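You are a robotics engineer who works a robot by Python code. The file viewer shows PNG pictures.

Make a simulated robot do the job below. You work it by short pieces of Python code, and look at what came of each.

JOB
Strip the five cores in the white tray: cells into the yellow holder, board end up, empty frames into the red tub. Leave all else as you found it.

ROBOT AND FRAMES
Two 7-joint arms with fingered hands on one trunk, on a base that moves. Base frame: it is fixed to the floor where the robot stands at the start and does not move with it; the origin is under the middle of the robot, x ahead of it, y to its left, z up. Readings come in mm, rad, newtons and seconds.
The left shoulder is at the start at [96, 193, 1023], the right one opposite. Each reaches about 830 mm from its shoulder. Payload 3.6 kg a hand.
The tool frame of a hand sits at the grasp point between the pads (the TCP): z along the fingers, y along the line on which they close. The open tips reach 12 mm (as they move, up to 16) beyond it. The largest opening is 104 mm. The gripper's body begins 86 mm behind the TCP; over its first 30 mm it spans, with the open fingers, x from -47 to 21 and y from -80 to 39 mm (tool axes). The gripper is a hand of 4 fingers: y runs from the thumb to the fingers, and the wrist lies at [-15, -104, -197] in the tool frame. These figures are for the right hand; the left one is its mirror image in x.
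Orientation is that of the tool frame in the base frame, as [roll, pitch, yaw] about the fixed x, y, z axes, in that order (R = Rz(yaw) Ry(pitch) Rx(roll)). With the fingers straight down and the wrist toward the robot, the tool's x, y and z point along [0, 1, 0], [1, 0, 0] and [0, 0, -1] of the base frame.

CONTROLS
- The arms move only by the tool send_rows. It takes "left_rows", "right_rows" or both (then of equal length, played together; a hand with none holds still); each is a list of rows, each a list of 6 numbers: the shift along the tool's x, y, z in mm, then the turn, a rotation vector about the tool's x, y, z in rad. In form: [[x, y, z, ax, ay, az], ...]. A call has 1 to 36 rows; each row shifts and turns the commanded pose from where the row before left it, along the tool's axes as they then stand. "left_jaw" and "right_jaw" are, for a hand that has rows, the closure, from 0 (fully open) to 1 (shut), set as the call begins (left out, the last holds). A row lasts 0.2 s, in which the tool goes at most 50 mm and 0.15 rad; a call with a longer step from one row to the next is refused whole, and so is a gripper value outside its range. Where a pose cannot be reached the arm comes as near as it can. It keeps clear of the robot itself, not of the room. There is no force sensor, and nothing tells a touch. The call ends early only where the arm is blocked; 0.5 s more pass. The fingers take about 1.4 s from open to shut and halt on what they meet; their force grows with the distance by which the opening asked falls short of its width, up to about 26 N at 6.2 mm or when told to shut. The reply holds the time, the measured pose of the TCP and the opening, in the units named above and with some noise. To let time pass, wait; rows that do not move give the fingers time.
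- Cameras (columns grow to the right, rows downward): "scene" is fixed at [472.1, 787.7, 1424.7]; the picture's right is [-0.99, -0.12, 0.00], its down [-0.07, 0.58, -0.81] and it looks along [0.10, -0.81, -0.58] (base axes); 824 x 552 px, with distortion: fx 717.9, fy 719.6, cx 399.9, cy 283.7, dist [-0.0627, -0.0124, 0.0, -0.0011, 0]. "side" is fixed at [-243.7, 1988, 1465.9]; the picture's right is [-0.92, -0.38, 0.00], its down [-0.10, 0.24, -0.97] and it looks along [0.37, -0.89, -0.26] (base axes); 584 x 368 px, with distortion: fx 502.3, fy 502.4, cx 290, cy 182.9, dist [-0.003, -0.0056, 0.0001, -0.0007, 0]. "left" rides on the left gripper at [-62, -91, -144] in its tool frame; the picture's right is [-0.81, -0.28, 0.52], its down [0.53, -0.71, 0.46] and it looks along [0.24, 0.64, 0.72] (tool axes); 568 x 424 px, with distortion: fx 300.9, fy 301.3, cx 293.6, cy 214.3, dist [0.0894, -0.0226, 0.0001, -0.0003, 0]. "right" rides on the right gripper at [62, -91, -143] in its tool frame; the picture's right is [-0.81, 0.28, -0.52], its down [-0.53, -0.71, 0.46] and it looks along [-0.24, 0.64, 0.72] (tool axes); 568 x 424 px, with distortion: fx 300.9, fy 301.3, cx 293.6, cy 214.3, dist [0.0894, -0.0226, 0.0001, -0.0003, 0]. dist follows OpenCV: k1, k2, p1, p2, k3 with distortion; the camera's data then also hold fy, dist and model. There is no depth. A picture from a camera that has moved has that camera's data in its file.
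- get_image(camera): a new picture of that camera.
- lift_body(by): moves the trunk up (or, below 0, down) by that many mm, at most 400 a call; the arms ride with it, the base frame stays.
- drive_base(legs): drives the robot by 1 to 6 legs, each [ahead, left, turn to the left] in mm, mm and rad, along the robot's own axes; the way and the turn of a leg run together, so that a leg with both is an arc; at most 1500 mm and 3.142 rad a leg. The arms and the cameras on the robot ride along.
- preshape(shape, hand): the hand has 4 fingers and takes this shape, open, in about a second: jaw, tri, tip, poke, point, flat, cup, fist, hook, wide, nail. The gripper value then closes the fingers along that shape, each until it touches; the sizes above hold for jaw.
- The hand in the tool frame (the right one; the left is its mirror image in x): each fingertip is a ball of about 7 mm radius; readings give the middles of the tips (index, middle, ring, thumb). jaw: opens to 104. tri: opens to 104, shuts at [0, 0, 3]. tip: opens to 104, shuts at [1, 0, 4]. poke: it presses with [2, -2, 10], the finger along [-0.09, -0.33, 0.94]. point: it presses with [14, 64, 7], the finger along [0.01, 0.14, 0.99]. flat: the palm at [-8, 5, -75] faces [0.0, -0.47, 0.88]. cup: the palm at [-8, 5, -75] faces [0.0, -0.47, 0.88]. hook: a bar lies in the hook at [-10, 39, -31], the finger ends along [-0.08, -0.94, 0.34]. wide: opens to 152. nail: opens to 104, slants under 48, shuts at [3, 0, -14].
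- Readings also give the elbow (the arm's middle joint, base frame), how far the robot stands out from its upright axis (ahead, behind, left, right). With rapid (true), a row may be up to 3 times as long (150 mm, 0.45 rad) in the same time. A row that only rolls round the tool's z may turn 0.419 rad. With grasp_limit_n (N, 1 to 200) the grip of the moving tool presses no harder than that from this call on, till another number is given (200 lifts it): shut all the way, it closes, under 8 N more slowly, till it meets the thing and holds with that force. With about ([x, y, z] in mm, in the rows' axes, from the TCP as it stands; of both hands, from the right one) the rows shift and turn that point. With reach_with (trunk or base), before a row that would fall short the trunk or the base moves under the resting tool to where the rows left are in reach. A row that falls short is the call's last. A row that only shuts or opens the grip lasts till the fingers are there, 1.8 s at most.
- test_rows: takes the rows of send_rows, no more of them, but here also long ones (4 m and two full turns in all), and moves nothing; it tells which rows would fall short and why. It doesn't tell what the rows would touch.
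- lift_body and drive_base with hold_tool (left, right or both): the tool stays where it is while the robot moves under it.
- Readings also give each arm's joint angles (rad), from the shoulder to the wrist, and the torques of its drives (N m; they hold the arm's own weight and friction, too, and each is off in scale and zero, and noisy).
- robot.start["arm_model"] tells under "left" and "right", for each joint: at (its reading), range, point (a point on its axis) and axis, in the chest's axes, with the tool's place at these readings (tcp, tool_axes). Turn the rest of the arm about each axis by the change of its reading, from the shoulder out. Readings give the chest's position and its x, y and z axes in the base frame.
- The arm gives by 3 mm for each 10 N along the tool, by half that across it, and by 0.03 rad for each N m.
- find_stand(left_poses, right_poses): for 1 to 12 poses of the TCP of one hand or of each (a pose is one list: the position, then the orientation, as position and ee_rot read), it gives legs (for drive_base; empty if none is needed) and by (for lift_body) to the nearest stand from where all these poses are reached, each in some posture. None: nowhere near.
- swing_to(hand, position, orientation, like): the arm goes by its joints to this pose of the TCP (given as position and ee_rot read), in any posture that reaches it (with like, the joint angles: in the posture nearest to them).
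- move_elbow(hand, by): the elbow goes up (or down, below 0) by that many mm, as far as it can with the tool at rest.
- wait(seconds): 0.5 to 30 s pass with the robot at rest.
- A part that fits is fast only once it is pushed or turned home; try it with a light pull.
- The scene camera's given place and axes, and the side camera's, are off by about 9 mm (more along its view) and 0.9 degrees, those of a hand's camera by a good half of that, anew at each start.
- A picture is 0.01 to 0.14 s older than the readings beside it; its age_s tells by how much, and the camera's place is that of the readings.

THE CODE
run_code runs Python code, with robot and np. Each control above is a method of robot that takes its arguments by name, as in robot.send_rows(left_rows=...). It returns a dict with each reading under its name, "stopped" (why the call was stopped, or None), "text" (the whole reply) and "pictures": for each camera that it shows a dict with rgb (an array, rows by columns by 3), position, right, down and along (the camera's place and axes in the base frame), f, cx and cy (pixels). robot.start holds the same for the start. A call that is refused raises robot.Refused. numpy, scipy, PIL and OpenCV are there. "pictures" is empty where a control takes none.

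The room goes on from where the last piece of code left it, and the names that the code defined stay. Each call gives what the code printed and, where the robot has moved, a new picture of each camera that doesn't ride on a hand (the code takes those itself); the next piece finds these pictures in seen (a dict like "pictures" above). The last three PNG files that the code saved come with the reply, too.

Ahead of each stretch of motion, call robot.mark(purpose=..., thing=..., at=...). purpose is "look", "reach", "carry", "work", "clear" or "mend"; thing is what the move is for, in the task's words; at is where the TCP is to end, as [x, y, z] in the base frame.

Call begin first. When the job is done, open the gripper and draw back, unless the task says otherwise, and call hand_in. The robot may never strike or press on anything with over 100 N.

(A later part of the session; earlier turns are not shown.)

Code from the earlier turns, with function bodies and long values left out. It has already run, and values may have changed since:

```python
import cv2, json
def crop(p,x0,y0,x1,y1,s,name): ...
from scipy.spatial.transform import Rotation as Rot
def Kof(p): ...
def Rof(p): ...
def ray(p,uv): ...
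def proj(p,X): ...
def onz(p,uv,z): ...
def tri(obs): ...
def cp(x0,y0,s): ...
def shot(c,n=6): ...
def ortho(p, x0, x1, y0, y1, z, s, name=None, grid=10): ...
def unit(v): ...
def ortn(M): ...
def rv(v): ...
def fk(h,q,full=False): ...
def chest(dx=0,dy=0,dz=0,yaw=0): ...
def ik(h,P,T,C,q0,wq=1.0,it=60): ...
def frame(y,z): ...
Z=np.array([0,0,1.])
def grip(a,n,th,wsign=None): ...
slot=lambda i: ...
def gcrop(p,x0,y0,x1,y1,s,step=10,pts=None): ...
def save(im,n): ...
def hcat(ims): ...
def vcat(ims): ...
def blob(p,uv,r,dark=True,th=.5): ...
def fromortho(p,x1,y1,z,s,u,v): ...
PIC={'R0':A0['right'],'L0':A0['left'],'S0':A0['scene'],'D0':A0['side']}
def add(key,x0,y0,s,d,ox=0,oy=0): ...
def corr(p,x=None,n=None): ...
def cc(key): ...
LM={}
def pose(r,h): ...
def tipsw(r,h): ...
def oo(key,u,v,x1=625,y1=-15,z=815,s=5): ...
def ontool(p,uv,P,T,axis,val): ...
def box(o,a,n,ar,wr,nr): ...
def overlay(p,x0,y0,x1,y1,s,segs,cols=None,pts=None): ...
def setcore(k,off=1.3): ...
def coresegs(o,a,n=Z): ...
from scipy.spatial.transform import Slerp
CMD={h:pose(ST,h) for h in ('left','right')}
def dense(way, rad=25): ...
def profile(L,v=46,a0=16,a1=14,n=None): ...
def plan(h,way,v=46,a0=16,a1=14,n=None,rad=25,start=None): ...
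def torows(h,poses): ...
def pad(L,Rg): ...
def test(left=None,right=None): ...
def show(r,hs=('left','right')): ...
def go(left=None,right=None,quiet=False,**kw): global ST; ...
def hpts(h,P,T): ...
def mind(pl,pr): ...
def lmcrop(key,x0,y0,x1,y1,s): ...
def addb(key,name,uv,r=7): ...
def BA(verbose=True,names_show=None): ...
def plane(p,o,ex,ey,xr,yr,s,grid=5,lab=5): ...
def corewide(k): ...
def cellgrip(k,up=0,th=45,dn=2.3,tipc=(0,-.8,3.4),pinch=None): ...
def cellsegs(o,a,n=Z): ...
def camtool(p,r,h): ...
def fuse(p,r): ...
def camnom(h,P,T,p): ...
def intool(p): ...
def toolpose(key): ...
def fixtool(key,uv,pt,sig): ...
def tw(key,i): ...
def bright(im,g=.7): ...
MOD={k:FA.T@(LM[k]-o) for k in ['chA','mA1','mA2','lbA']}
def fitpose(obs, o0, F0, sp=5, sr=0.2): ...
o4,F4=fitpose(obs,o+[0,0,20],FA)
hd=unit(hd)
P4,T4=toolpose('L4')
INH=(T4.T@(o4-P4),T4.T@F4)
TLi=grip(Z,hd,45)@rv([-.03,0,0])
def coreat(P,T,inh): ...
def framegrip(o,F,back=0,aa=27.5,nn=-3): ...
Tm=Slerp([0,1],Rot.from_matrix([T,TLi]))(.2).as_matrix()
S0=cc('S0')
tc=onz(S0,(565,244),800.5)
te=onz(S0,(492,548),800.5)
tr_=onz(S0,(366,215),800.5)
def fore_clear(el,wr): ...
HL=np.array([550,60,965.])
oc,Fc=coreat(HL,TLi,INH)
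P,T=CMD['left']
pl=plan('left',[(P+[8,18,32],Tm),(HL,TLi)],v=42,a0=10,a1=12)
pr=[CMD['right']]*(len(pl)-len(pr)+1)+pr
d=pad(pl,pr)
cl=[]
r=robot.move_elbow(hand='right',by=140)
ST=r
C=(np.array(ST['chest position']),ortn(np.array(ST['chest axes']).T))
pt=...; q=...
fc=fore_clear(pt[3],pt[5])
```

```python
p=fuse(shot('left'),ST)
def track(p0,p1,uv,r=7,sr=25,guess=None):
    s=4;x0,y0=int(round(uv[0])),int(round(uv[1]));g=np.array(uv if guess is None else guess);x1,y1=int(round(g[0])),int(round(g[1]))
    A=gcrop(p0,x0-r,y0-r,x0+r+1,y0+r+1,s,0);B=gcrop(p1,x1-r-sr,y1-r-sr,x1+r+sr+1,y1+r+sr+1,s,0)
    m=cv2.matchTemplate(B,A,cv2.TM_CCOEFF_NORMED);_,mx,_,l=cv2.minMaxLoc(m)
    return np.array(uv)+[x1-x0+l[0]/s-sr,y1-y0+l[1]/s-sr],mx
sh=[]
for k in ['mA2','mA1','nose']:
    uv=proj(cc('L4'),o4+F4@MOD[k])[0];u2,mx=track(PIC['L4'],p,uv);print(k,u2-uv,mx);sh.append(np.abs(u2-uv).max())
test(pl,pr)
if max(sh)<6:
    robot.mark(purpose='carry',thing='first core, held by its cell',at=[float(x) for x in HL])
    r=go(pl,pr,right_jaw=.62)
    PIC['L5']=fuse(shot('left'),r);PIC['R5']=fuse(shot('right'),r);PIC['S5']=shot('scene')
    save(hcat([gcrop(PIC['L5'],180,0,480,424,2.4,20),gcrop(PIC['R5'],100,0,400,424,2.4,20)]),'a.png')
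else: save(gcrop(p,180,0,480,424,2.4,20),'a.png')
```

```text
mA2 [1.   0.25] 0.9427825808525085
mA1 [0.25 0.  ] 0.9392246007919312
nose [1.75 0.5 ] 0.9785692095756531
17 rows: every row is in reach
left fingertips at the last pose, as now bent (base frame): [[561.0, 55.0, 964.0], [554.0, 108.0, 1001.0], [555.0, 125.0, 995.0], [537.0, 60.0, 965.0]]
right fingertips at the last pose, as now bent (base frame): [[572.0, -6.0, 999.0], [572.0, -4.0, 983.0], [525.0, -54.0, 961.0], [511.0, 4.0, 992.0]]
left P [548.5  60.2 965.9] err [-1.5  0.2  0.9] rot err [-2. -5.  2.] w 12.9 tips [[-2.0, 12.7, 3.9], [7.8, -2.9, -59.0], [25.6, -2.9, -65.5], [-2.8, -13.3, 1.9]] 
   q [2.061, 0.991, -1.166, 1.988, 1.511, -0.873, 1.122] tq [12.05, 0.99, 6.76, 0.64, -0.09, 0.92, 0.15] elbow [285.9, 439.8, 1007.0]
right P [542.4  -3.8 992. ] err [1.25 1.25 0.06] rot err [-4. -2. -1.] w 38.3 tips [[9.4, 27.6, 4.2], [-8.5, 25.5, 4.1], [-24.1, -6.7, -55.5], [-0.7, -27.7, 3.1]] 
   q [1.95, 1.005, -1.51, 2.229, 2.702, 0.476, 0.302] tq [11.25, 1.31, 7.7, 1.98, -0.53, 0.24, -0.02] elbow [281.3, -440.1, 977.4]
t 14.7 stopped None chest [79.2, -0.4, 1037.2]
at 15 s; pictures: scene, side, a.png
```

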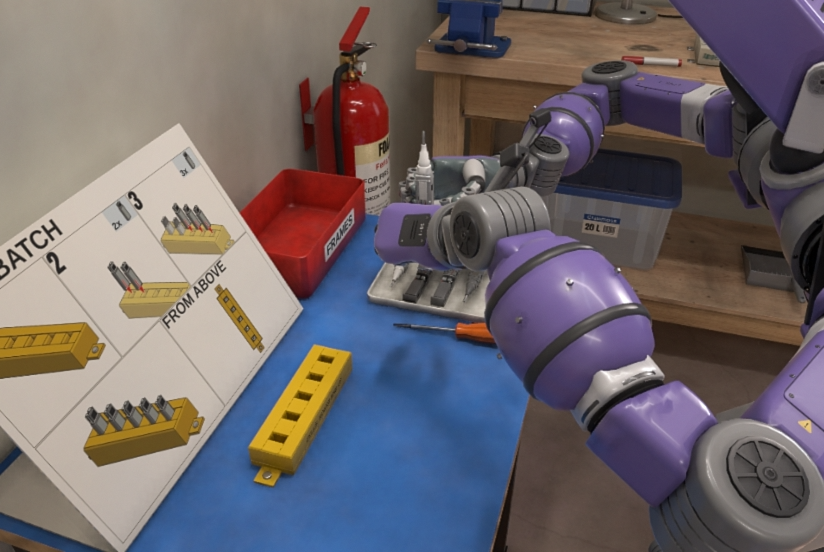

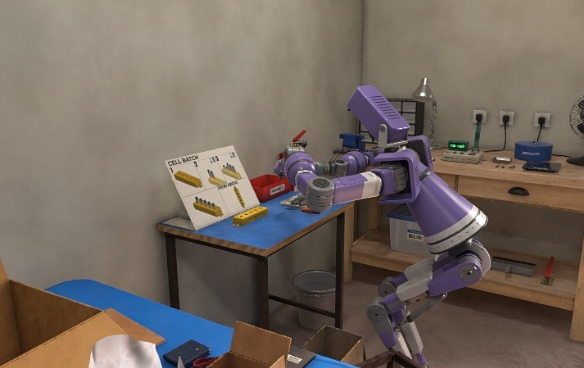

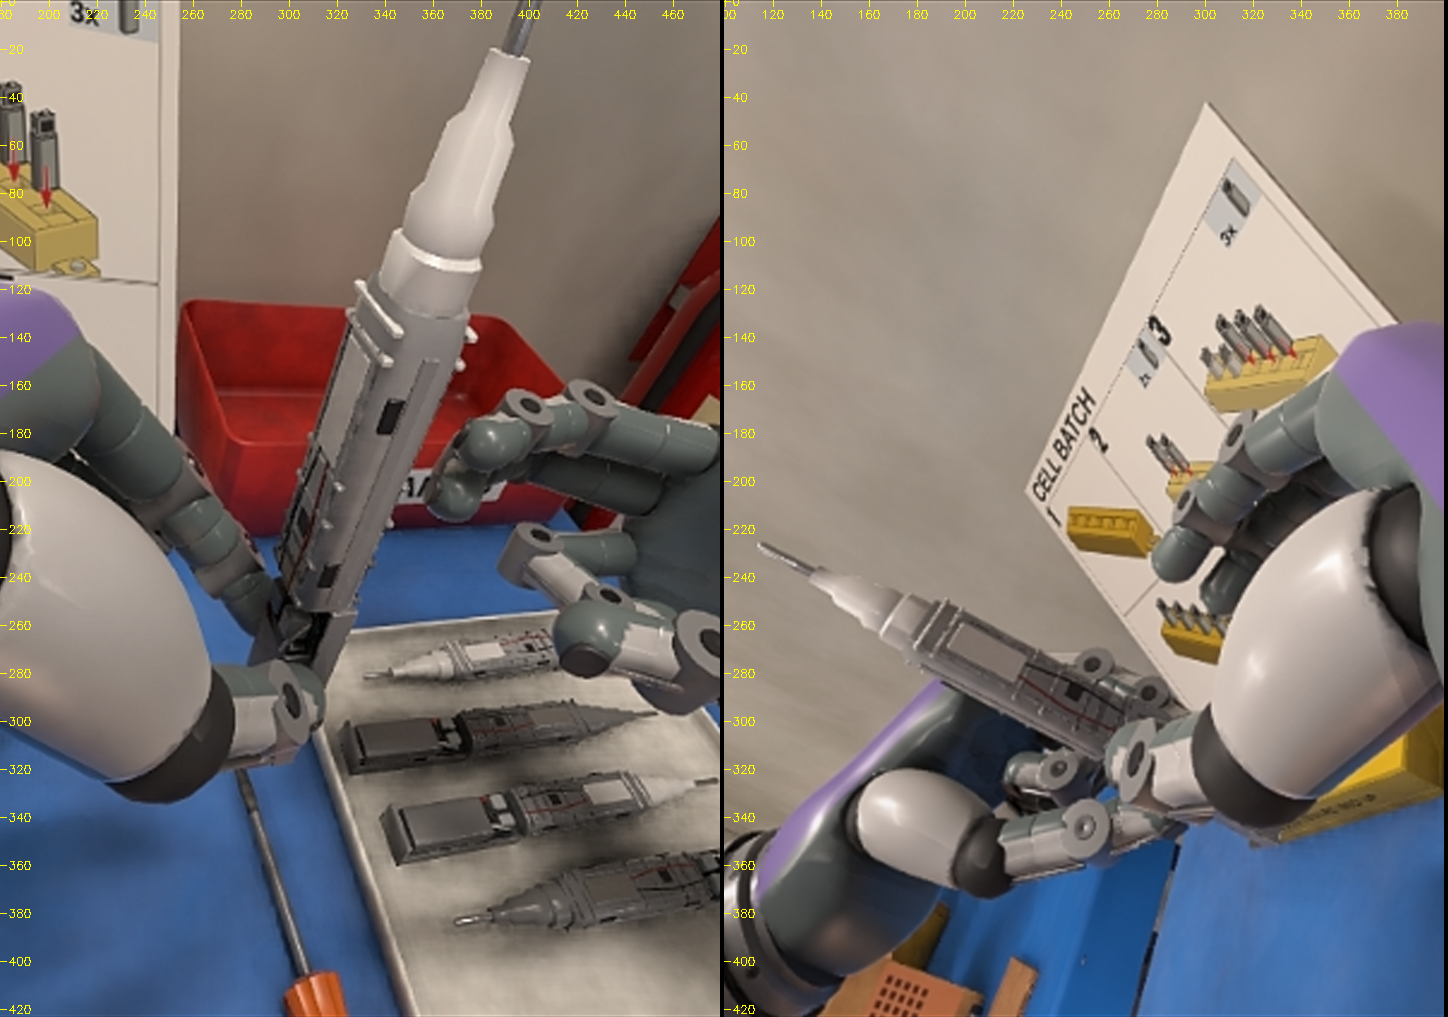

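```python
g=cp(180,0,2.4);g2=cp(100,0,2.4);L5=cc('L5');R5=cc('R5')
P5,T5=toolpose('L5');o5,F5=coreat(P5,T5,INH)
def core_overlay(p,o,F,x0,y0,x1,y1,s):
    a,n=F[:,0],F[:,2]
    return overlay(p,x0,y0,x1,y1,s,[box(o,a,n,(-37.3,0),(-7.6,7.6),(-5.3,4.7)),box(o,a,n,(16.5,78),(-9.7,9.7),(-8.5,6))],pts=np.array([o+F@m for m in MOD.values()]))
obs=[(L5,MOD['mA2'],g(390,416)),(L5,MOD['mA1'],g(327,577)),(L5,MOD['chA'],g(303,526)),(L5,MOD['nose'],g(511,56)),(L5,MOD['railend'],g(356,614)),(R5,MOD['nose'],g2(812-724,574))]
o5,F5=fitpose(obs,o5,F5);print(o5,F5,'theta',np.degrees(np.arcsin(-T5[:,2]@F5[:,0])))
print('tips in core frame',(P5+np.array(ST['left_fingertips'])@T5.T-o5)@F5)
save(hcat([core_overlay(L5,o5,F5,260,0,420,320,4),core_overlay(R5,o5,F5,105,200,325,380,4)]),'a.png')
```

```text
res px [ 0.2  0.8  0.2  0.2 -0.6 -1.   0.3 -0.8  0.2  0.3  1.6  1. ] sd [0.23 0.28 0.1 ] [0.19 0.18 0.95]
[547.41  54.65 970.92] [[ 0.04  0.99  0.15]
 [-0.04 -0.15  0.99]
 [ 1.   -0.05  0.03]] theta 42.91218878205925
tips in core frame [[ -6.19  13.41   1.42]
 [ 28.35  -4.83  54.06]
 [ 19.81  -4.21  70.96]
 [ -6.15 -12.67   2.32]]
at 15 s; pictures: a.png
```

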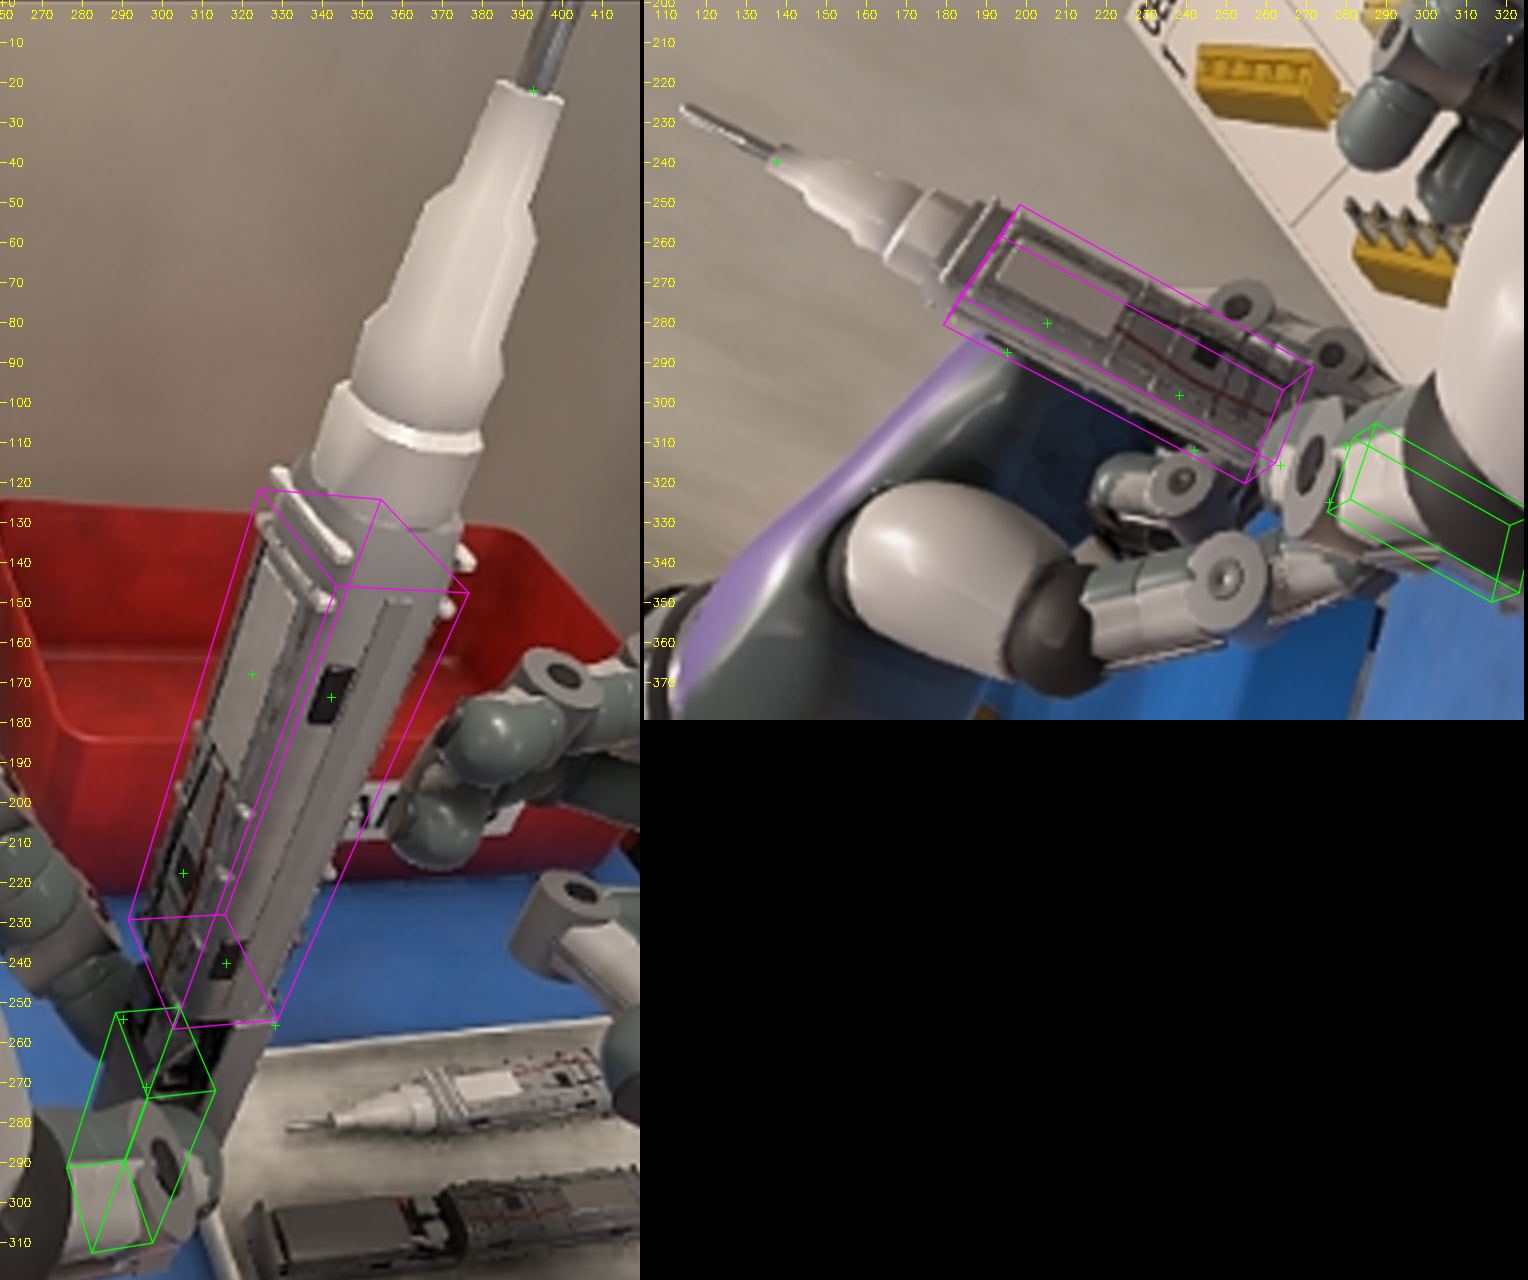

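```python
def framegrip(o,F,back=0,aa=28,nn=-2.5):
    a,n=F[:,0],F[:,2];w=F[:,1] if F[0,1]>0 else -F[:,1];T=frame(w,n)
    return (o+a*aa+n*(nn-back)-T@np.array([0,-.6,3.6]),T)
Pg,Tg=framegrip(o5,F5);Pg=Pg-[.5,.5,0]
robot.mark(purpose='reach',thing='frame of the first core',at=[float(x) for x in Pg])
r=go(None,plan('right',[(Pg,Tg)],v=25,a0=12,a1=7))
print('right tips in core frame',(tipsw(r,'right')-o5)@F5)
e=np.abs(pose(r,'right')[0]-Pg).max()
PIC['L6']=fuse(shot('left',3),r)
ims=[gcrop(PIC['L6'],250,130,400,330,5)]
if e<3 and not r['stopped']:
    r=go(None,[CMD['right']],right_jaw=1.0);show(r,['left'])
    PIC['L7']=fuse(shot('left'),r);PIC['R7']=fuse(shot('right'),r)
    ims.append(gcrop(PIC['L7'],250,130,400,330,5));save(gcrop(PIC['R7'],130,160,400,360,5),'b.png')
save(hcat(ims),'a.png')
```

```text
right P [547.3  47.7 998.1] err [-0.46  0.78 -0.55] rot err [ 1.  1. -1.] w 38.3 tips [[9.4, 27.6, 4.2], [-8.5, 25.5, 4.1], [-24.1, -6.7, -55.5], [-0.7, -27.7, 3.1]] 
   q [2.276, 0.827, -1.785, 2.192, 2.845, 0.609, 0.342] tq [12.63, -0.47, 7.81, 0.35, -0.56, 0.17, 0.03] elbow [325.5, -401.4, 1029.5]
t 16.0 stopped None chest [80.3, 0.9, 1034.1]
right tips in core frame [[ 36.79  27.25  -1.83]
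 [ 18.89  25.13  -1.91]
 [  3.26  -7.15 -61.46]
 [ 26.72 -28.06  -2.85]]
right P [547.5  47.8 997.6] err [-0.26  0.88 -1.05] rot err [-1.  1. -1.] w 14.9 tips [[9.3, 12.8, 3.7], [-8.2, 14.1, 3.3], [-25.8, -7.2, -57.8], [0.0, -15.7, 3.1]] 
   q [2.274, 0.827, -1.785, 2.194, 2.845, 0.611, 0.34] tq [12.99, -1.06, 8.05, 0.98, -0.54, 0.24, 0.01] elbow [325.5, -401.4, 1029.5]
t 17.5 stopped None chest [80.6, 0.8, 1033.9]
left P [548.5  60.  965.7] err [-1.5  0.   0.7] rot err [-2. -5.  2.] w 12.8 tips [[-2.5, 11.0, 3.9], [7.8, -2.9, -59.0], [25.6, -2.9, -65.5], [-0.4, -13.8, 2.3]] 
   q [2.1, 0.997, -1.201, 1.988, 1.525, -0.86, 1.127] tq [12.16, 0.82, 6.83, -0.28, -0.07, 0.94, 0.16] elbow [287.3, 440.7, 1010.9]
t 17.5 stopped None chest [80.6, 0.8, 1033.9]
at 17 s; pictures: scene, side, b.png, a.png
```

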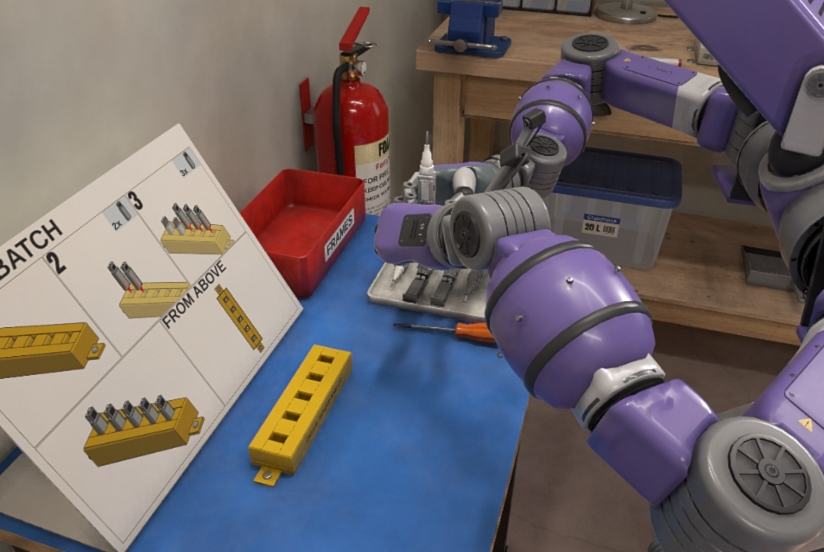

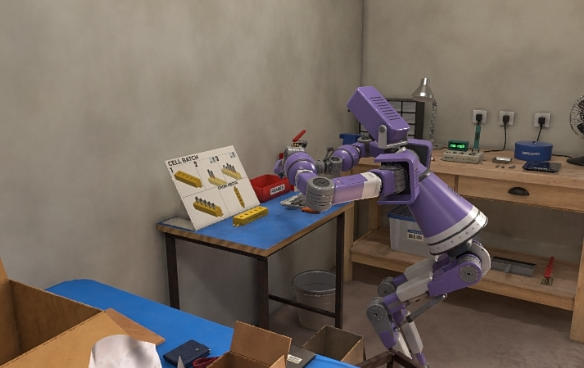

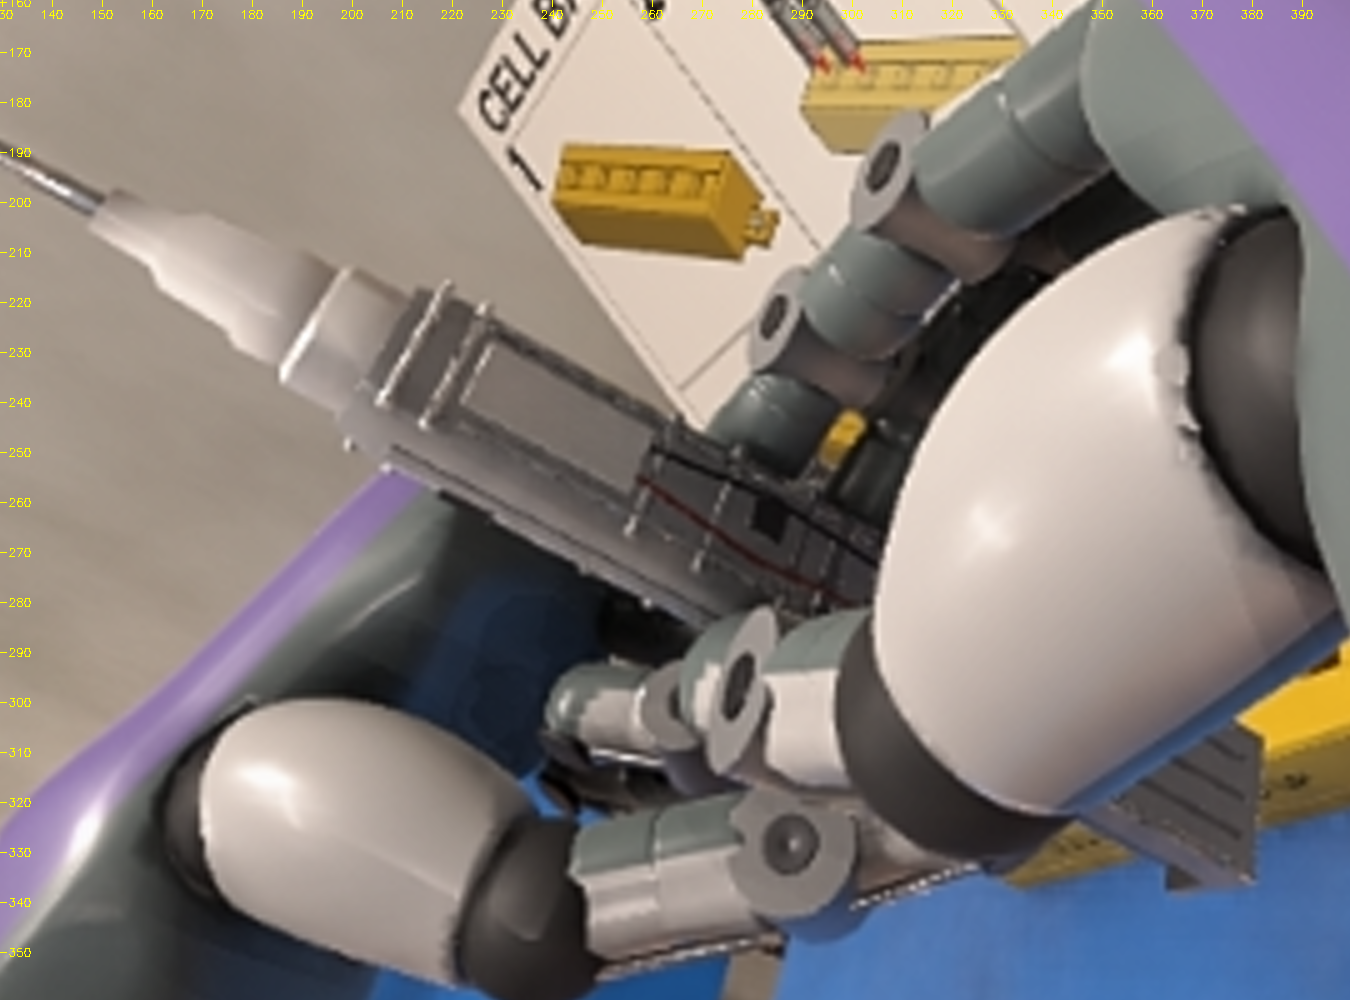

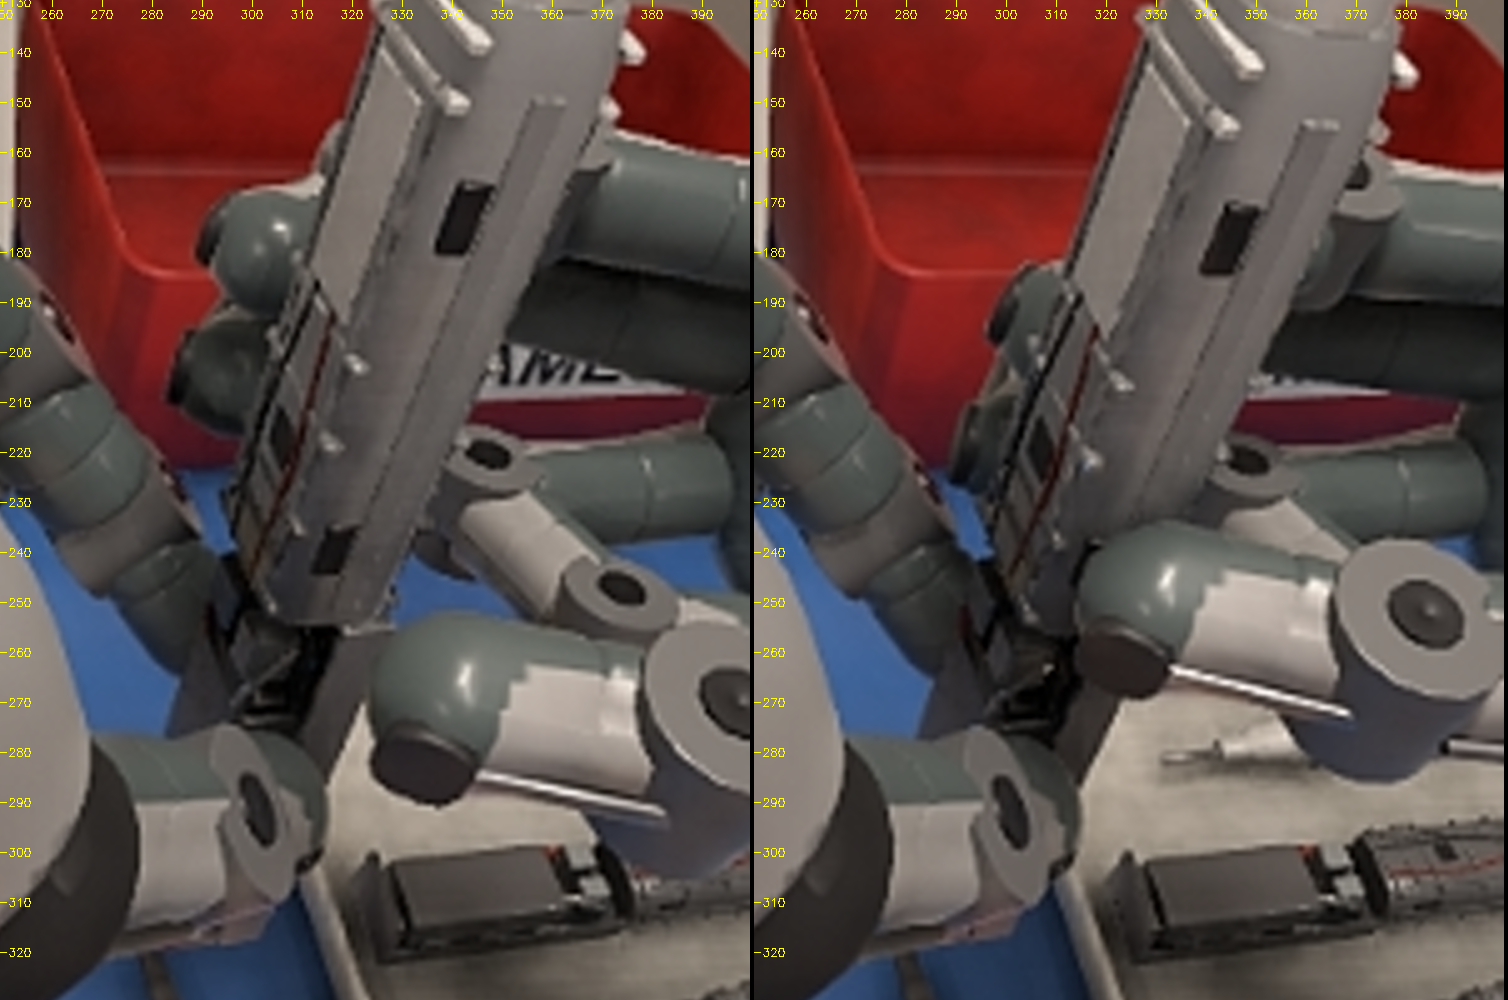

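```python
robot.mark(purpose='work',thing='pull the frame off the first cell',at=[float(x) for x in Pg-F5[:,2]*20])
def pullpose(Pg,Tg,F,d,phi,roll=0):
    a,n=F[:,0],F[:,2];c=Pg+Tg@np.array([0,0,3.6]);R=rv(np.cross(a,n)*phi)@rv(a*roll)   # nose toward +n, tail away from the cell
    return (c-n*d+R@(Pg-c),R@Tg)
r=go(None,[pullpose(Pg,Tg,F5,6*s,.12*s) for s in (.25,.5,.75,1)]);show(r,['left'])
PIC['L8']=fuse(shot('left',3),r);PIC['R8']=fuse(shot('right',3),r)
save(hcat([bright(gcrop(PIC[k],250,130,400,330,5)) for k in('L7','L8')]),'a.png');save(gcrop(PIC['R8'],130,160,400,360,5),'b.png')
```

```text
right P [547.   42.6 998.8] err [ 0.12  1.6  -0.08] rot err [ 4. -2. -1.] w 12.5 tips [[9.3, 12.8, 3.7], [-12.2, 12.7, 4.4], [-25.3, -5.1, -64.6], [0.0, -15.7, 3.1]] 
   q [2.618, 0.782, -2.091, 2.206, 2.875, 0.597, 0.48] tq [13.19, -0.6, 6.79, -1.26, -0.34, 0.39, -0.04] elbow [322.8, -395.2, 1100.1]
t 18.8 stopped None chest [80.5, -0.4, 1031.4]
left P [548.2  59.9 964.9] err [-1.8 -0.1 -0.1] rot err [-2. -3. -1.] w 12.2 tips [[-0.9, 10.5, 3.3], [7.8, -2.9, -59.0], [25.6, -2.9, -65.5], [-1.3, -13.1, 1.8]] 
   q [2.1, 0.993, -1.19, 1.99, 1.524, -0.871, 1.133] tq [11.93, 2.4, 6.99, -1.26, -0.36, 0.63, 0.07] elbow [290.1, 439.8, 1008.1]
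t 18.8 stopped None chest [80.5, -0.4, 1031.4]
at 19 s; pictures: scene, side, a.png, b.png
```

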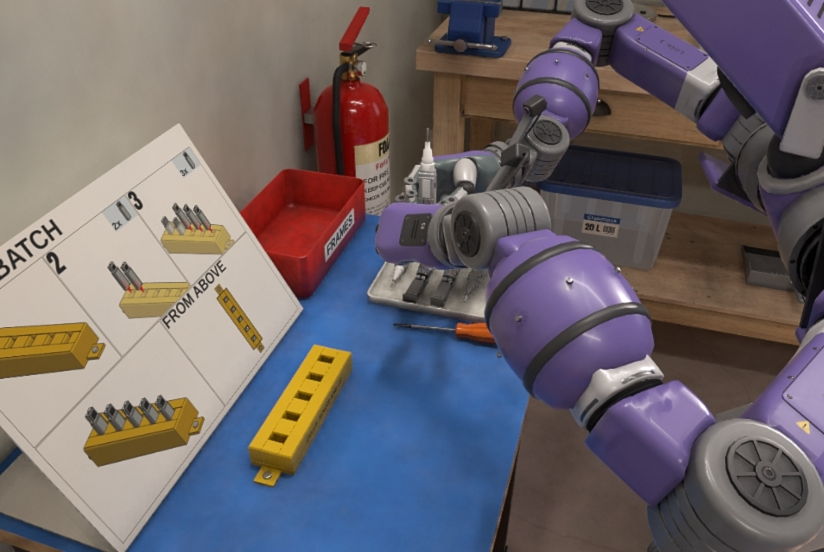

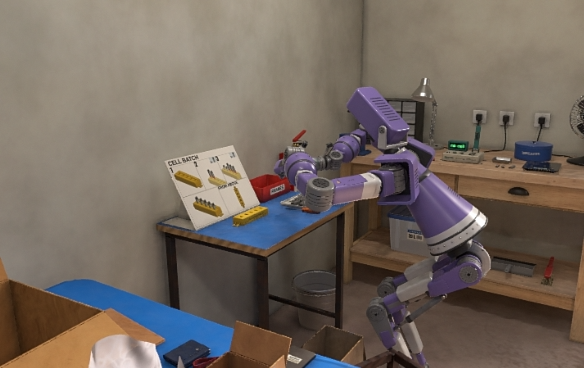

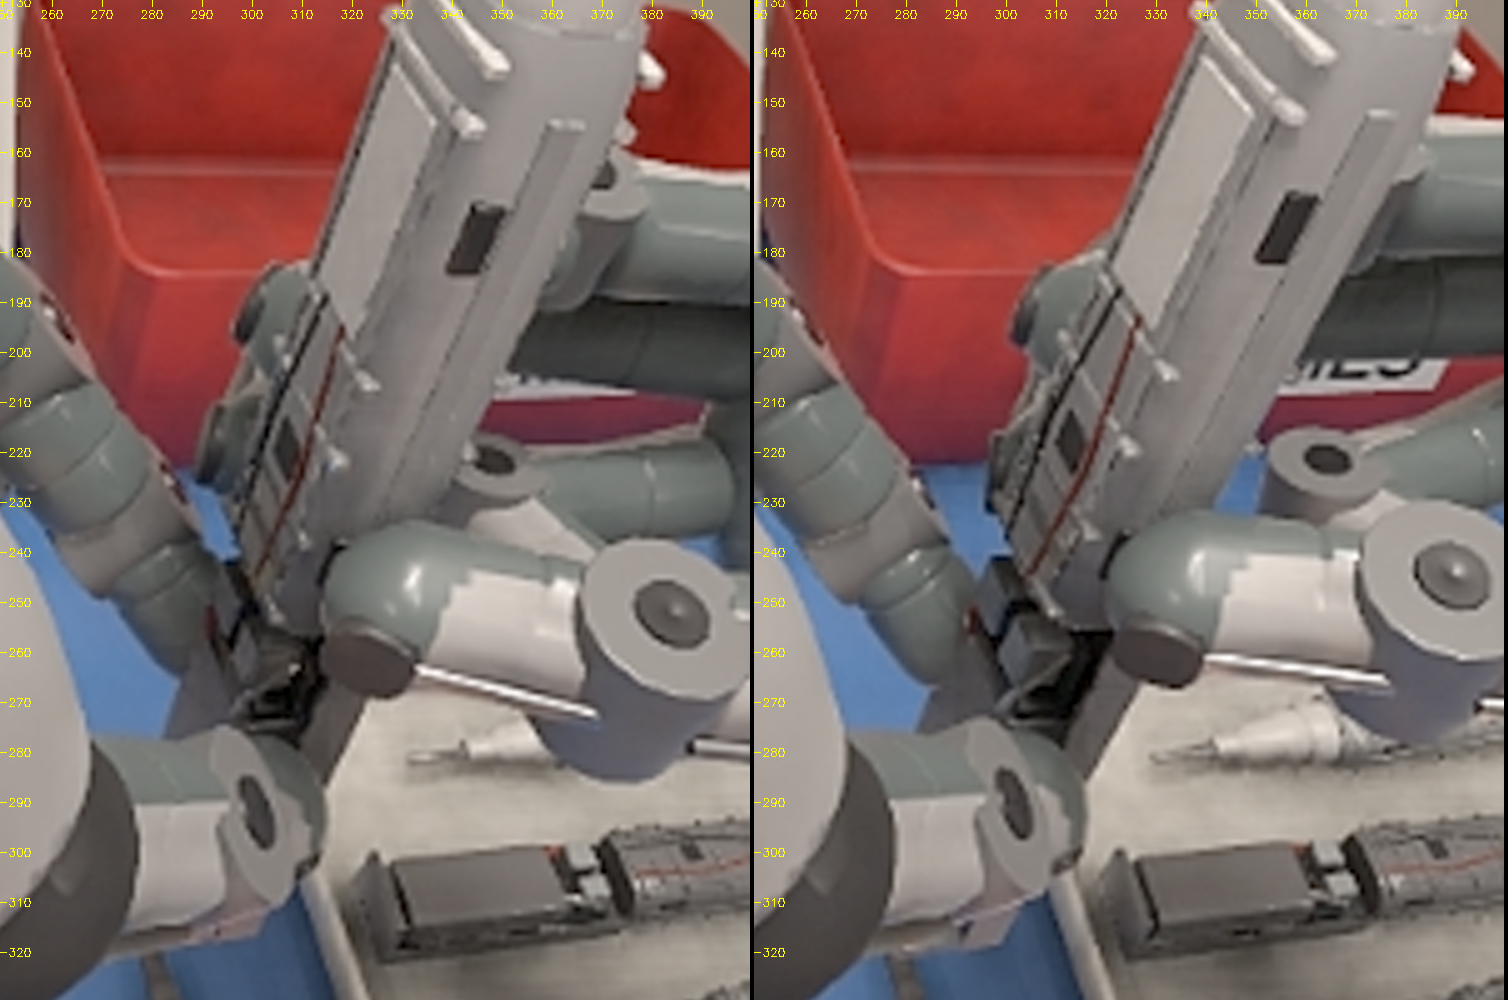

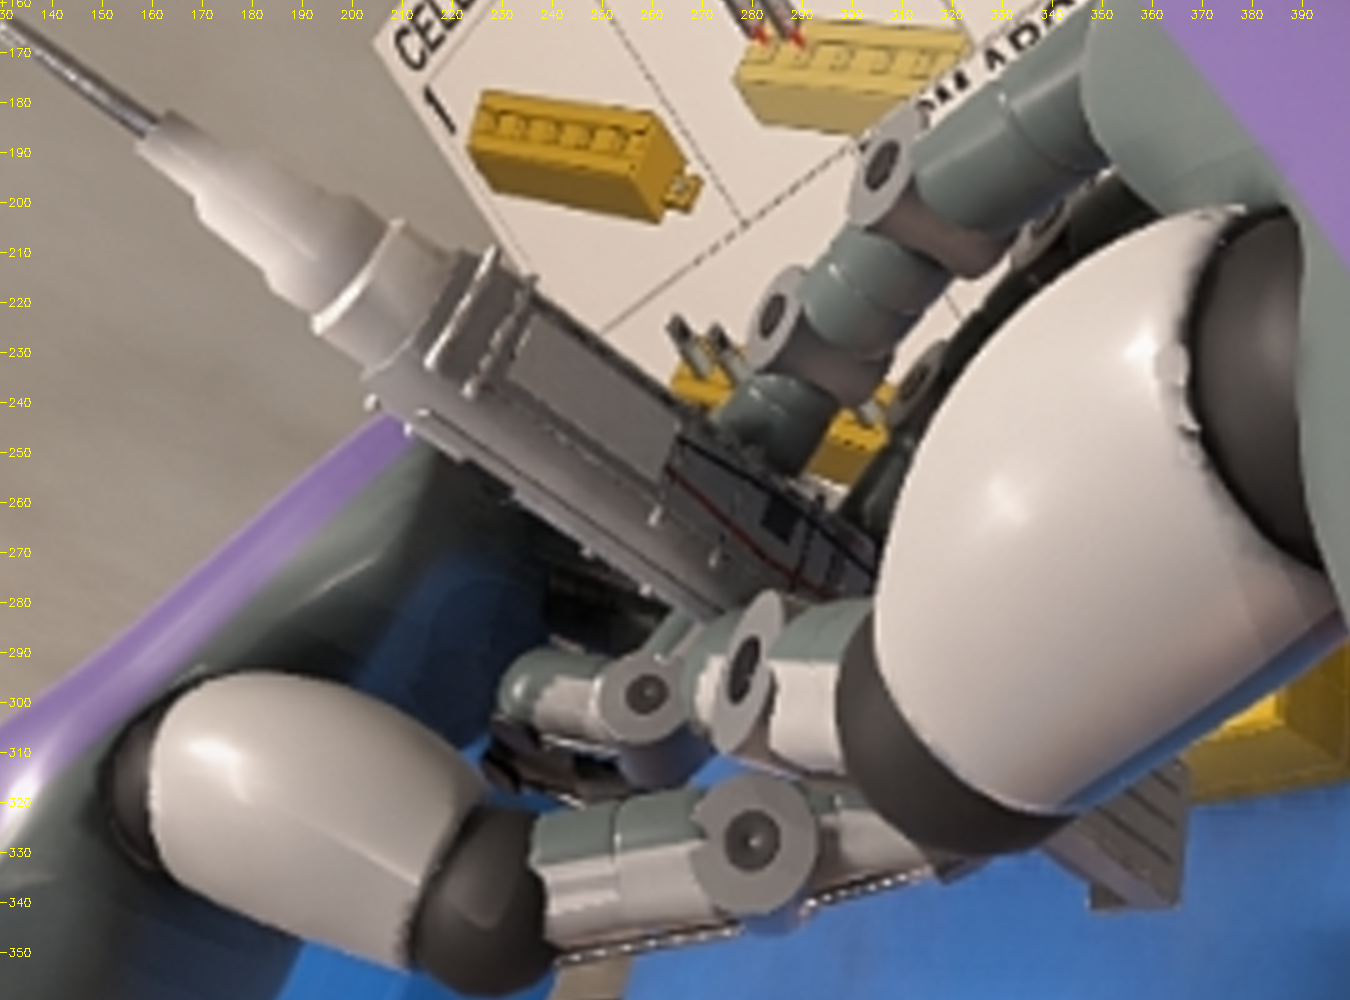

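```python
def railgrip(o,F,back=0,aa=-28.5,nn=-5.0):
    a,n=F[:,0],F[:,2];w=F[:,1] if F[0,1]>0 else -F[:,1];T=frame(w,n)
    return (o+a*aa+n*(nn-back)-T@np.array([0,-.8,3.6]),T)
P,T=CMD['right'];Pr,Tr=railgrip(o5,F5,12)
pr=[(P,T)]*2+plan('right',[(P-F5[:,2]*14-F5[:,0]*4,T),(Pr,Tr)],v=25,a0=8,a1=8,rad=10)
test(None,pr)
robot.mark(purpose='mend',thing='frame of the first core, new grip at its rails',at=[float(x) for x in railgrip(o5,F5)[0]])
r=go(None,pr,right_jaw=.68);show(r,['left'])
PIC['L9']=fuse(shot('left'),r);PIC['R9']=fuse(shot('right'),r)
save(hcat([bright(gcrop(PIC['L9'],250,0,430,360,3.5)),bright(gcrop(PIC['R9'],40,100,340,360,3))]),'a.png')
```

```text
7 rows: every row is in reach
right fingertips at the last pose, as now bent (base frame): [[558.0, 38.0, 950.0], [557.0, 39.0, 929.0], [528.0, -26.0, 914.0], [529.0, 42.0, 942.0]]
right P [544.   35.4 940.9] err [ 0.08  0.09 -0.85] rot err [ 1.  1. -0.] w 33.9 tips [[9.1, 23.9, 3.9], [-8.8, 23.8, 3.8], [-24.8, -7.1, -55.0], [0.2, -23.9, 3.5]] 
   q [2.285, 0.815, -2.009, 2.168, 2.499, 0.679, 0.625] tq [13.5, -0.98, 7.61, 1.26, -0.43, 0.49, -0.03] elbow [331.6, -400.0, 1023.5]
t 21.5 stopped None chest [81.4, -0.1, 1033.2]
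left P [548.5  60.7 965.1] err [-1.5  0.7  0.1] rot err [-3. -3.  1.] w 14.0 tips [[-1.1, 11.6, 2.4], [8.3, -2.3, -59.5], [25.6, -2.9, -65.5], [0.4, -13.9, 2.3]] 
   q [2.094, 0.995, -1.192, 1.988, 1.524, -0.866, 1.127] tq [12.04, 0.84, 6.73, 0.34, 0.05, 0.97, 0.11] elbow [290.5, 441.5, 1009.8]
t 21.5 stopped None chest [81.4, -0.1, 1033.2]
at 21 s; pictures: scene, side, a.png
```

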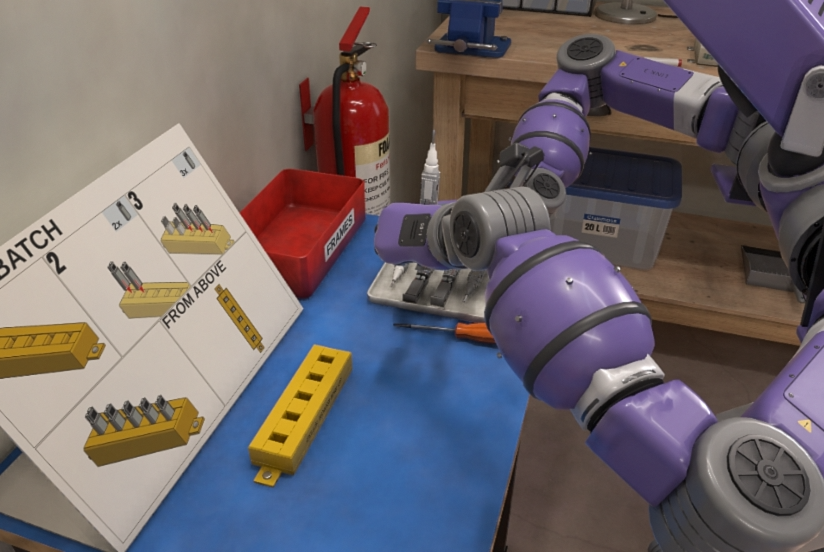

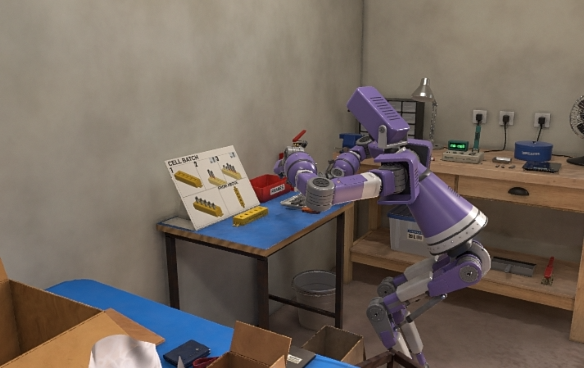

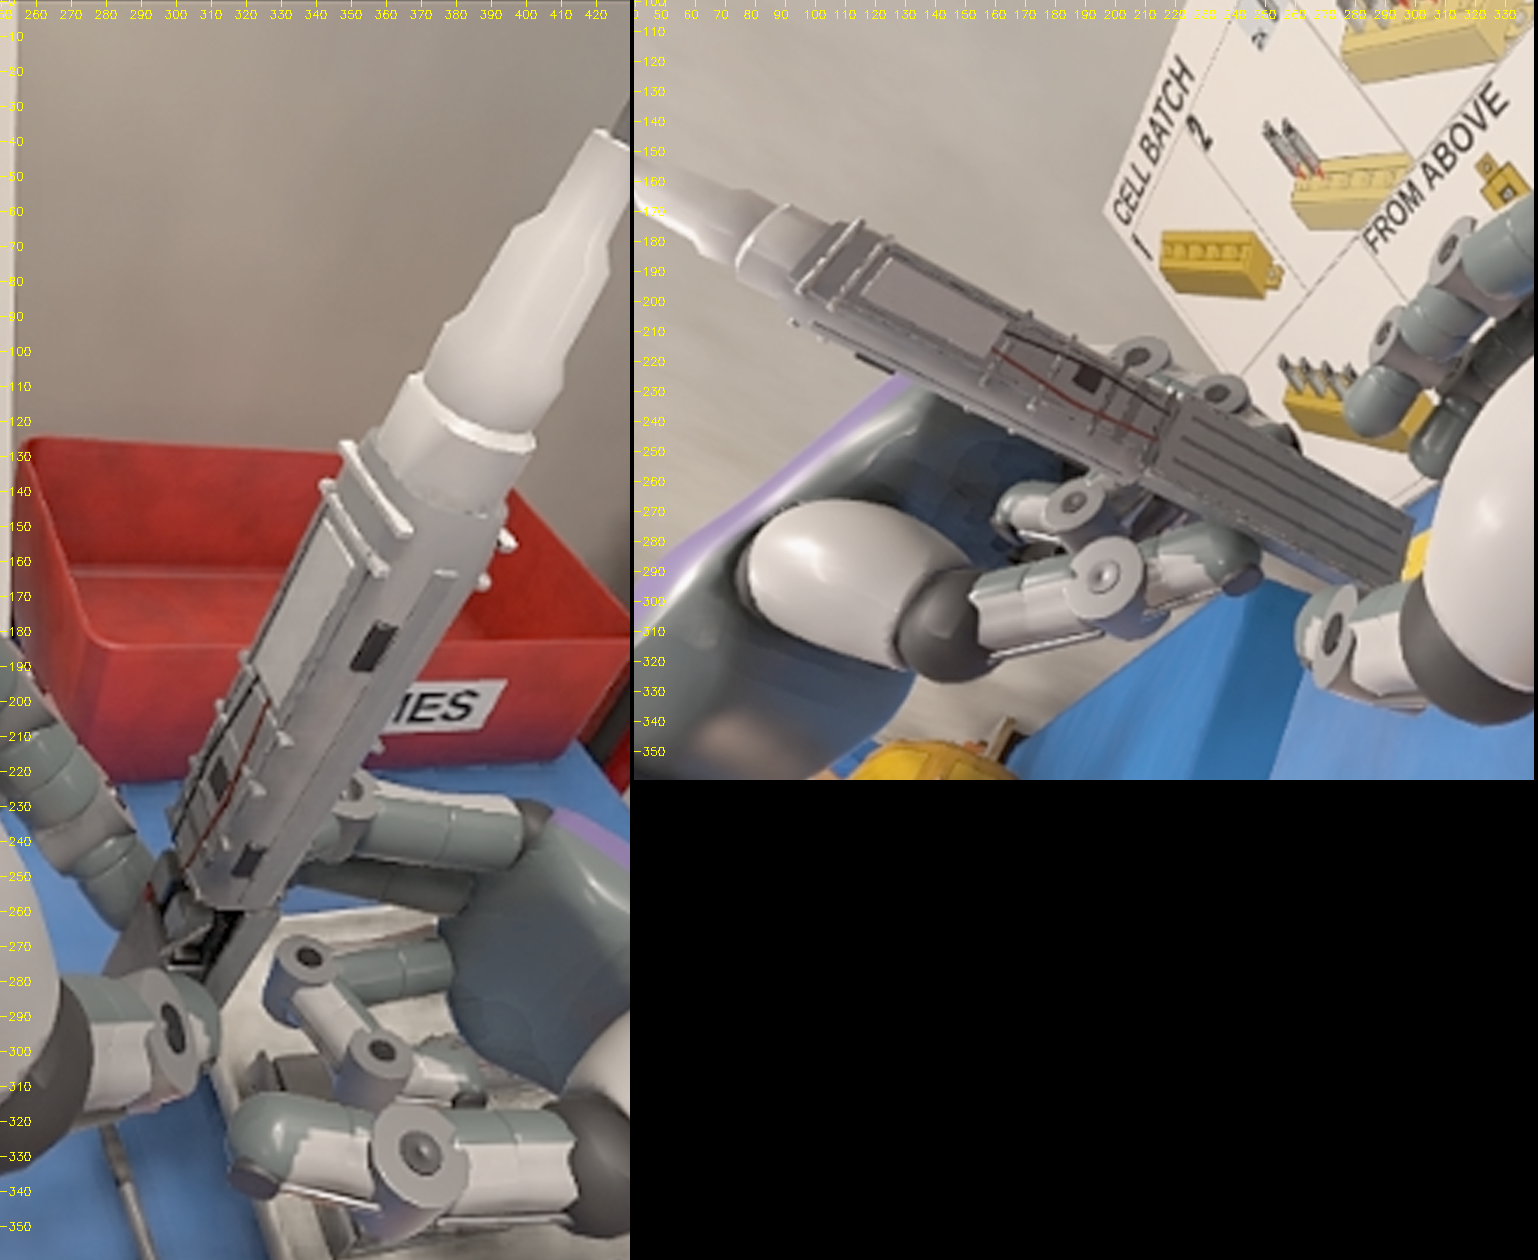

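```python
g=cp(250,0,3.5);g2=cp(40,100,3);L9=cc('L9');R9=cc('R9')
obs=[(L9,MOD['mA2'],g(374,646)),(L9,MOD['mA1'],g(247,861)),(L9,MOD['chA'],g(214,777)),(L9,MOD['nose'],g(617,137)),(L9,MOD['red'],g(150,892)),(R9,MOD['mA2'],g2(875-634,364))]
o9,F9=fitpose(obs,o5,F5);P9,T9=toolpose('L9');print(o9,F9,'theta',np.degrees(np.arcsin(-T9[:,2]@F9[:,0])))
print('tips in core frame',(P9+np.array(ST['left_fingertips'])@T9.T-o9)@F9)
def core_overlay(p,o,F,x0,y0,x1,y1,s,extra=None):
    a,n=F[:,0],F[:,2]
    return overlay(p,x0,y0,x1,y1,s,[box(o,a,n,(-37.3,0),(-7.6,7.6),(-5.3,4.7)),box(o,a,n,(-42.5,15.5),(-9.6,9.6),(-8.5,-2))],pts=np.array([o+F@m for m in MOD.values()]+([] if extra is None else list(extra))))
save(hcat([bright(core_overlay(L9,o9,F9,265,200,345,330,7)),bright(core_overlay(R9,o9,F9,190,200,320,330,7))]),'a.png')
save(vcat([plane(R9,o9-F9[:,2]*8.5,F9[:,0],F9[:,1],(-50,90),(-18,18),9),plane(R9,o9-F9[:,1]*9.6,F9[:,0],F9[:,2],(-50,90),(-18,18),9),plane(L9,o9-F9[:,1]*9.6,F9[:,0],F9[:,2],(-50,90),(-18,18),9)]),'b.png')
```

```text
res px [-0.5 -0.8  0.5 -0.5  1.2  0.1  0.6 -1.1 -0.8  0.6  2.4  2.7] sd [0.23 0.21 0.09] [0.21 0.25 0.92]
[546.24  54.61 970.24] [[-0.03  0.98  0.19]
 [-0.1  -0.19  0.98]
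 [ 0.99  0.01  0.1 ]] theta 39.10434049766084
tips in core frame [[ -6.37  12.45   3.42]
 [ 25.21  -3.95  56.78]
 [ 15.57  -5.05  72.31]
 [ -7.78 -13.06   3.44]]
at 21 s; pictures: a.png, b.png
```

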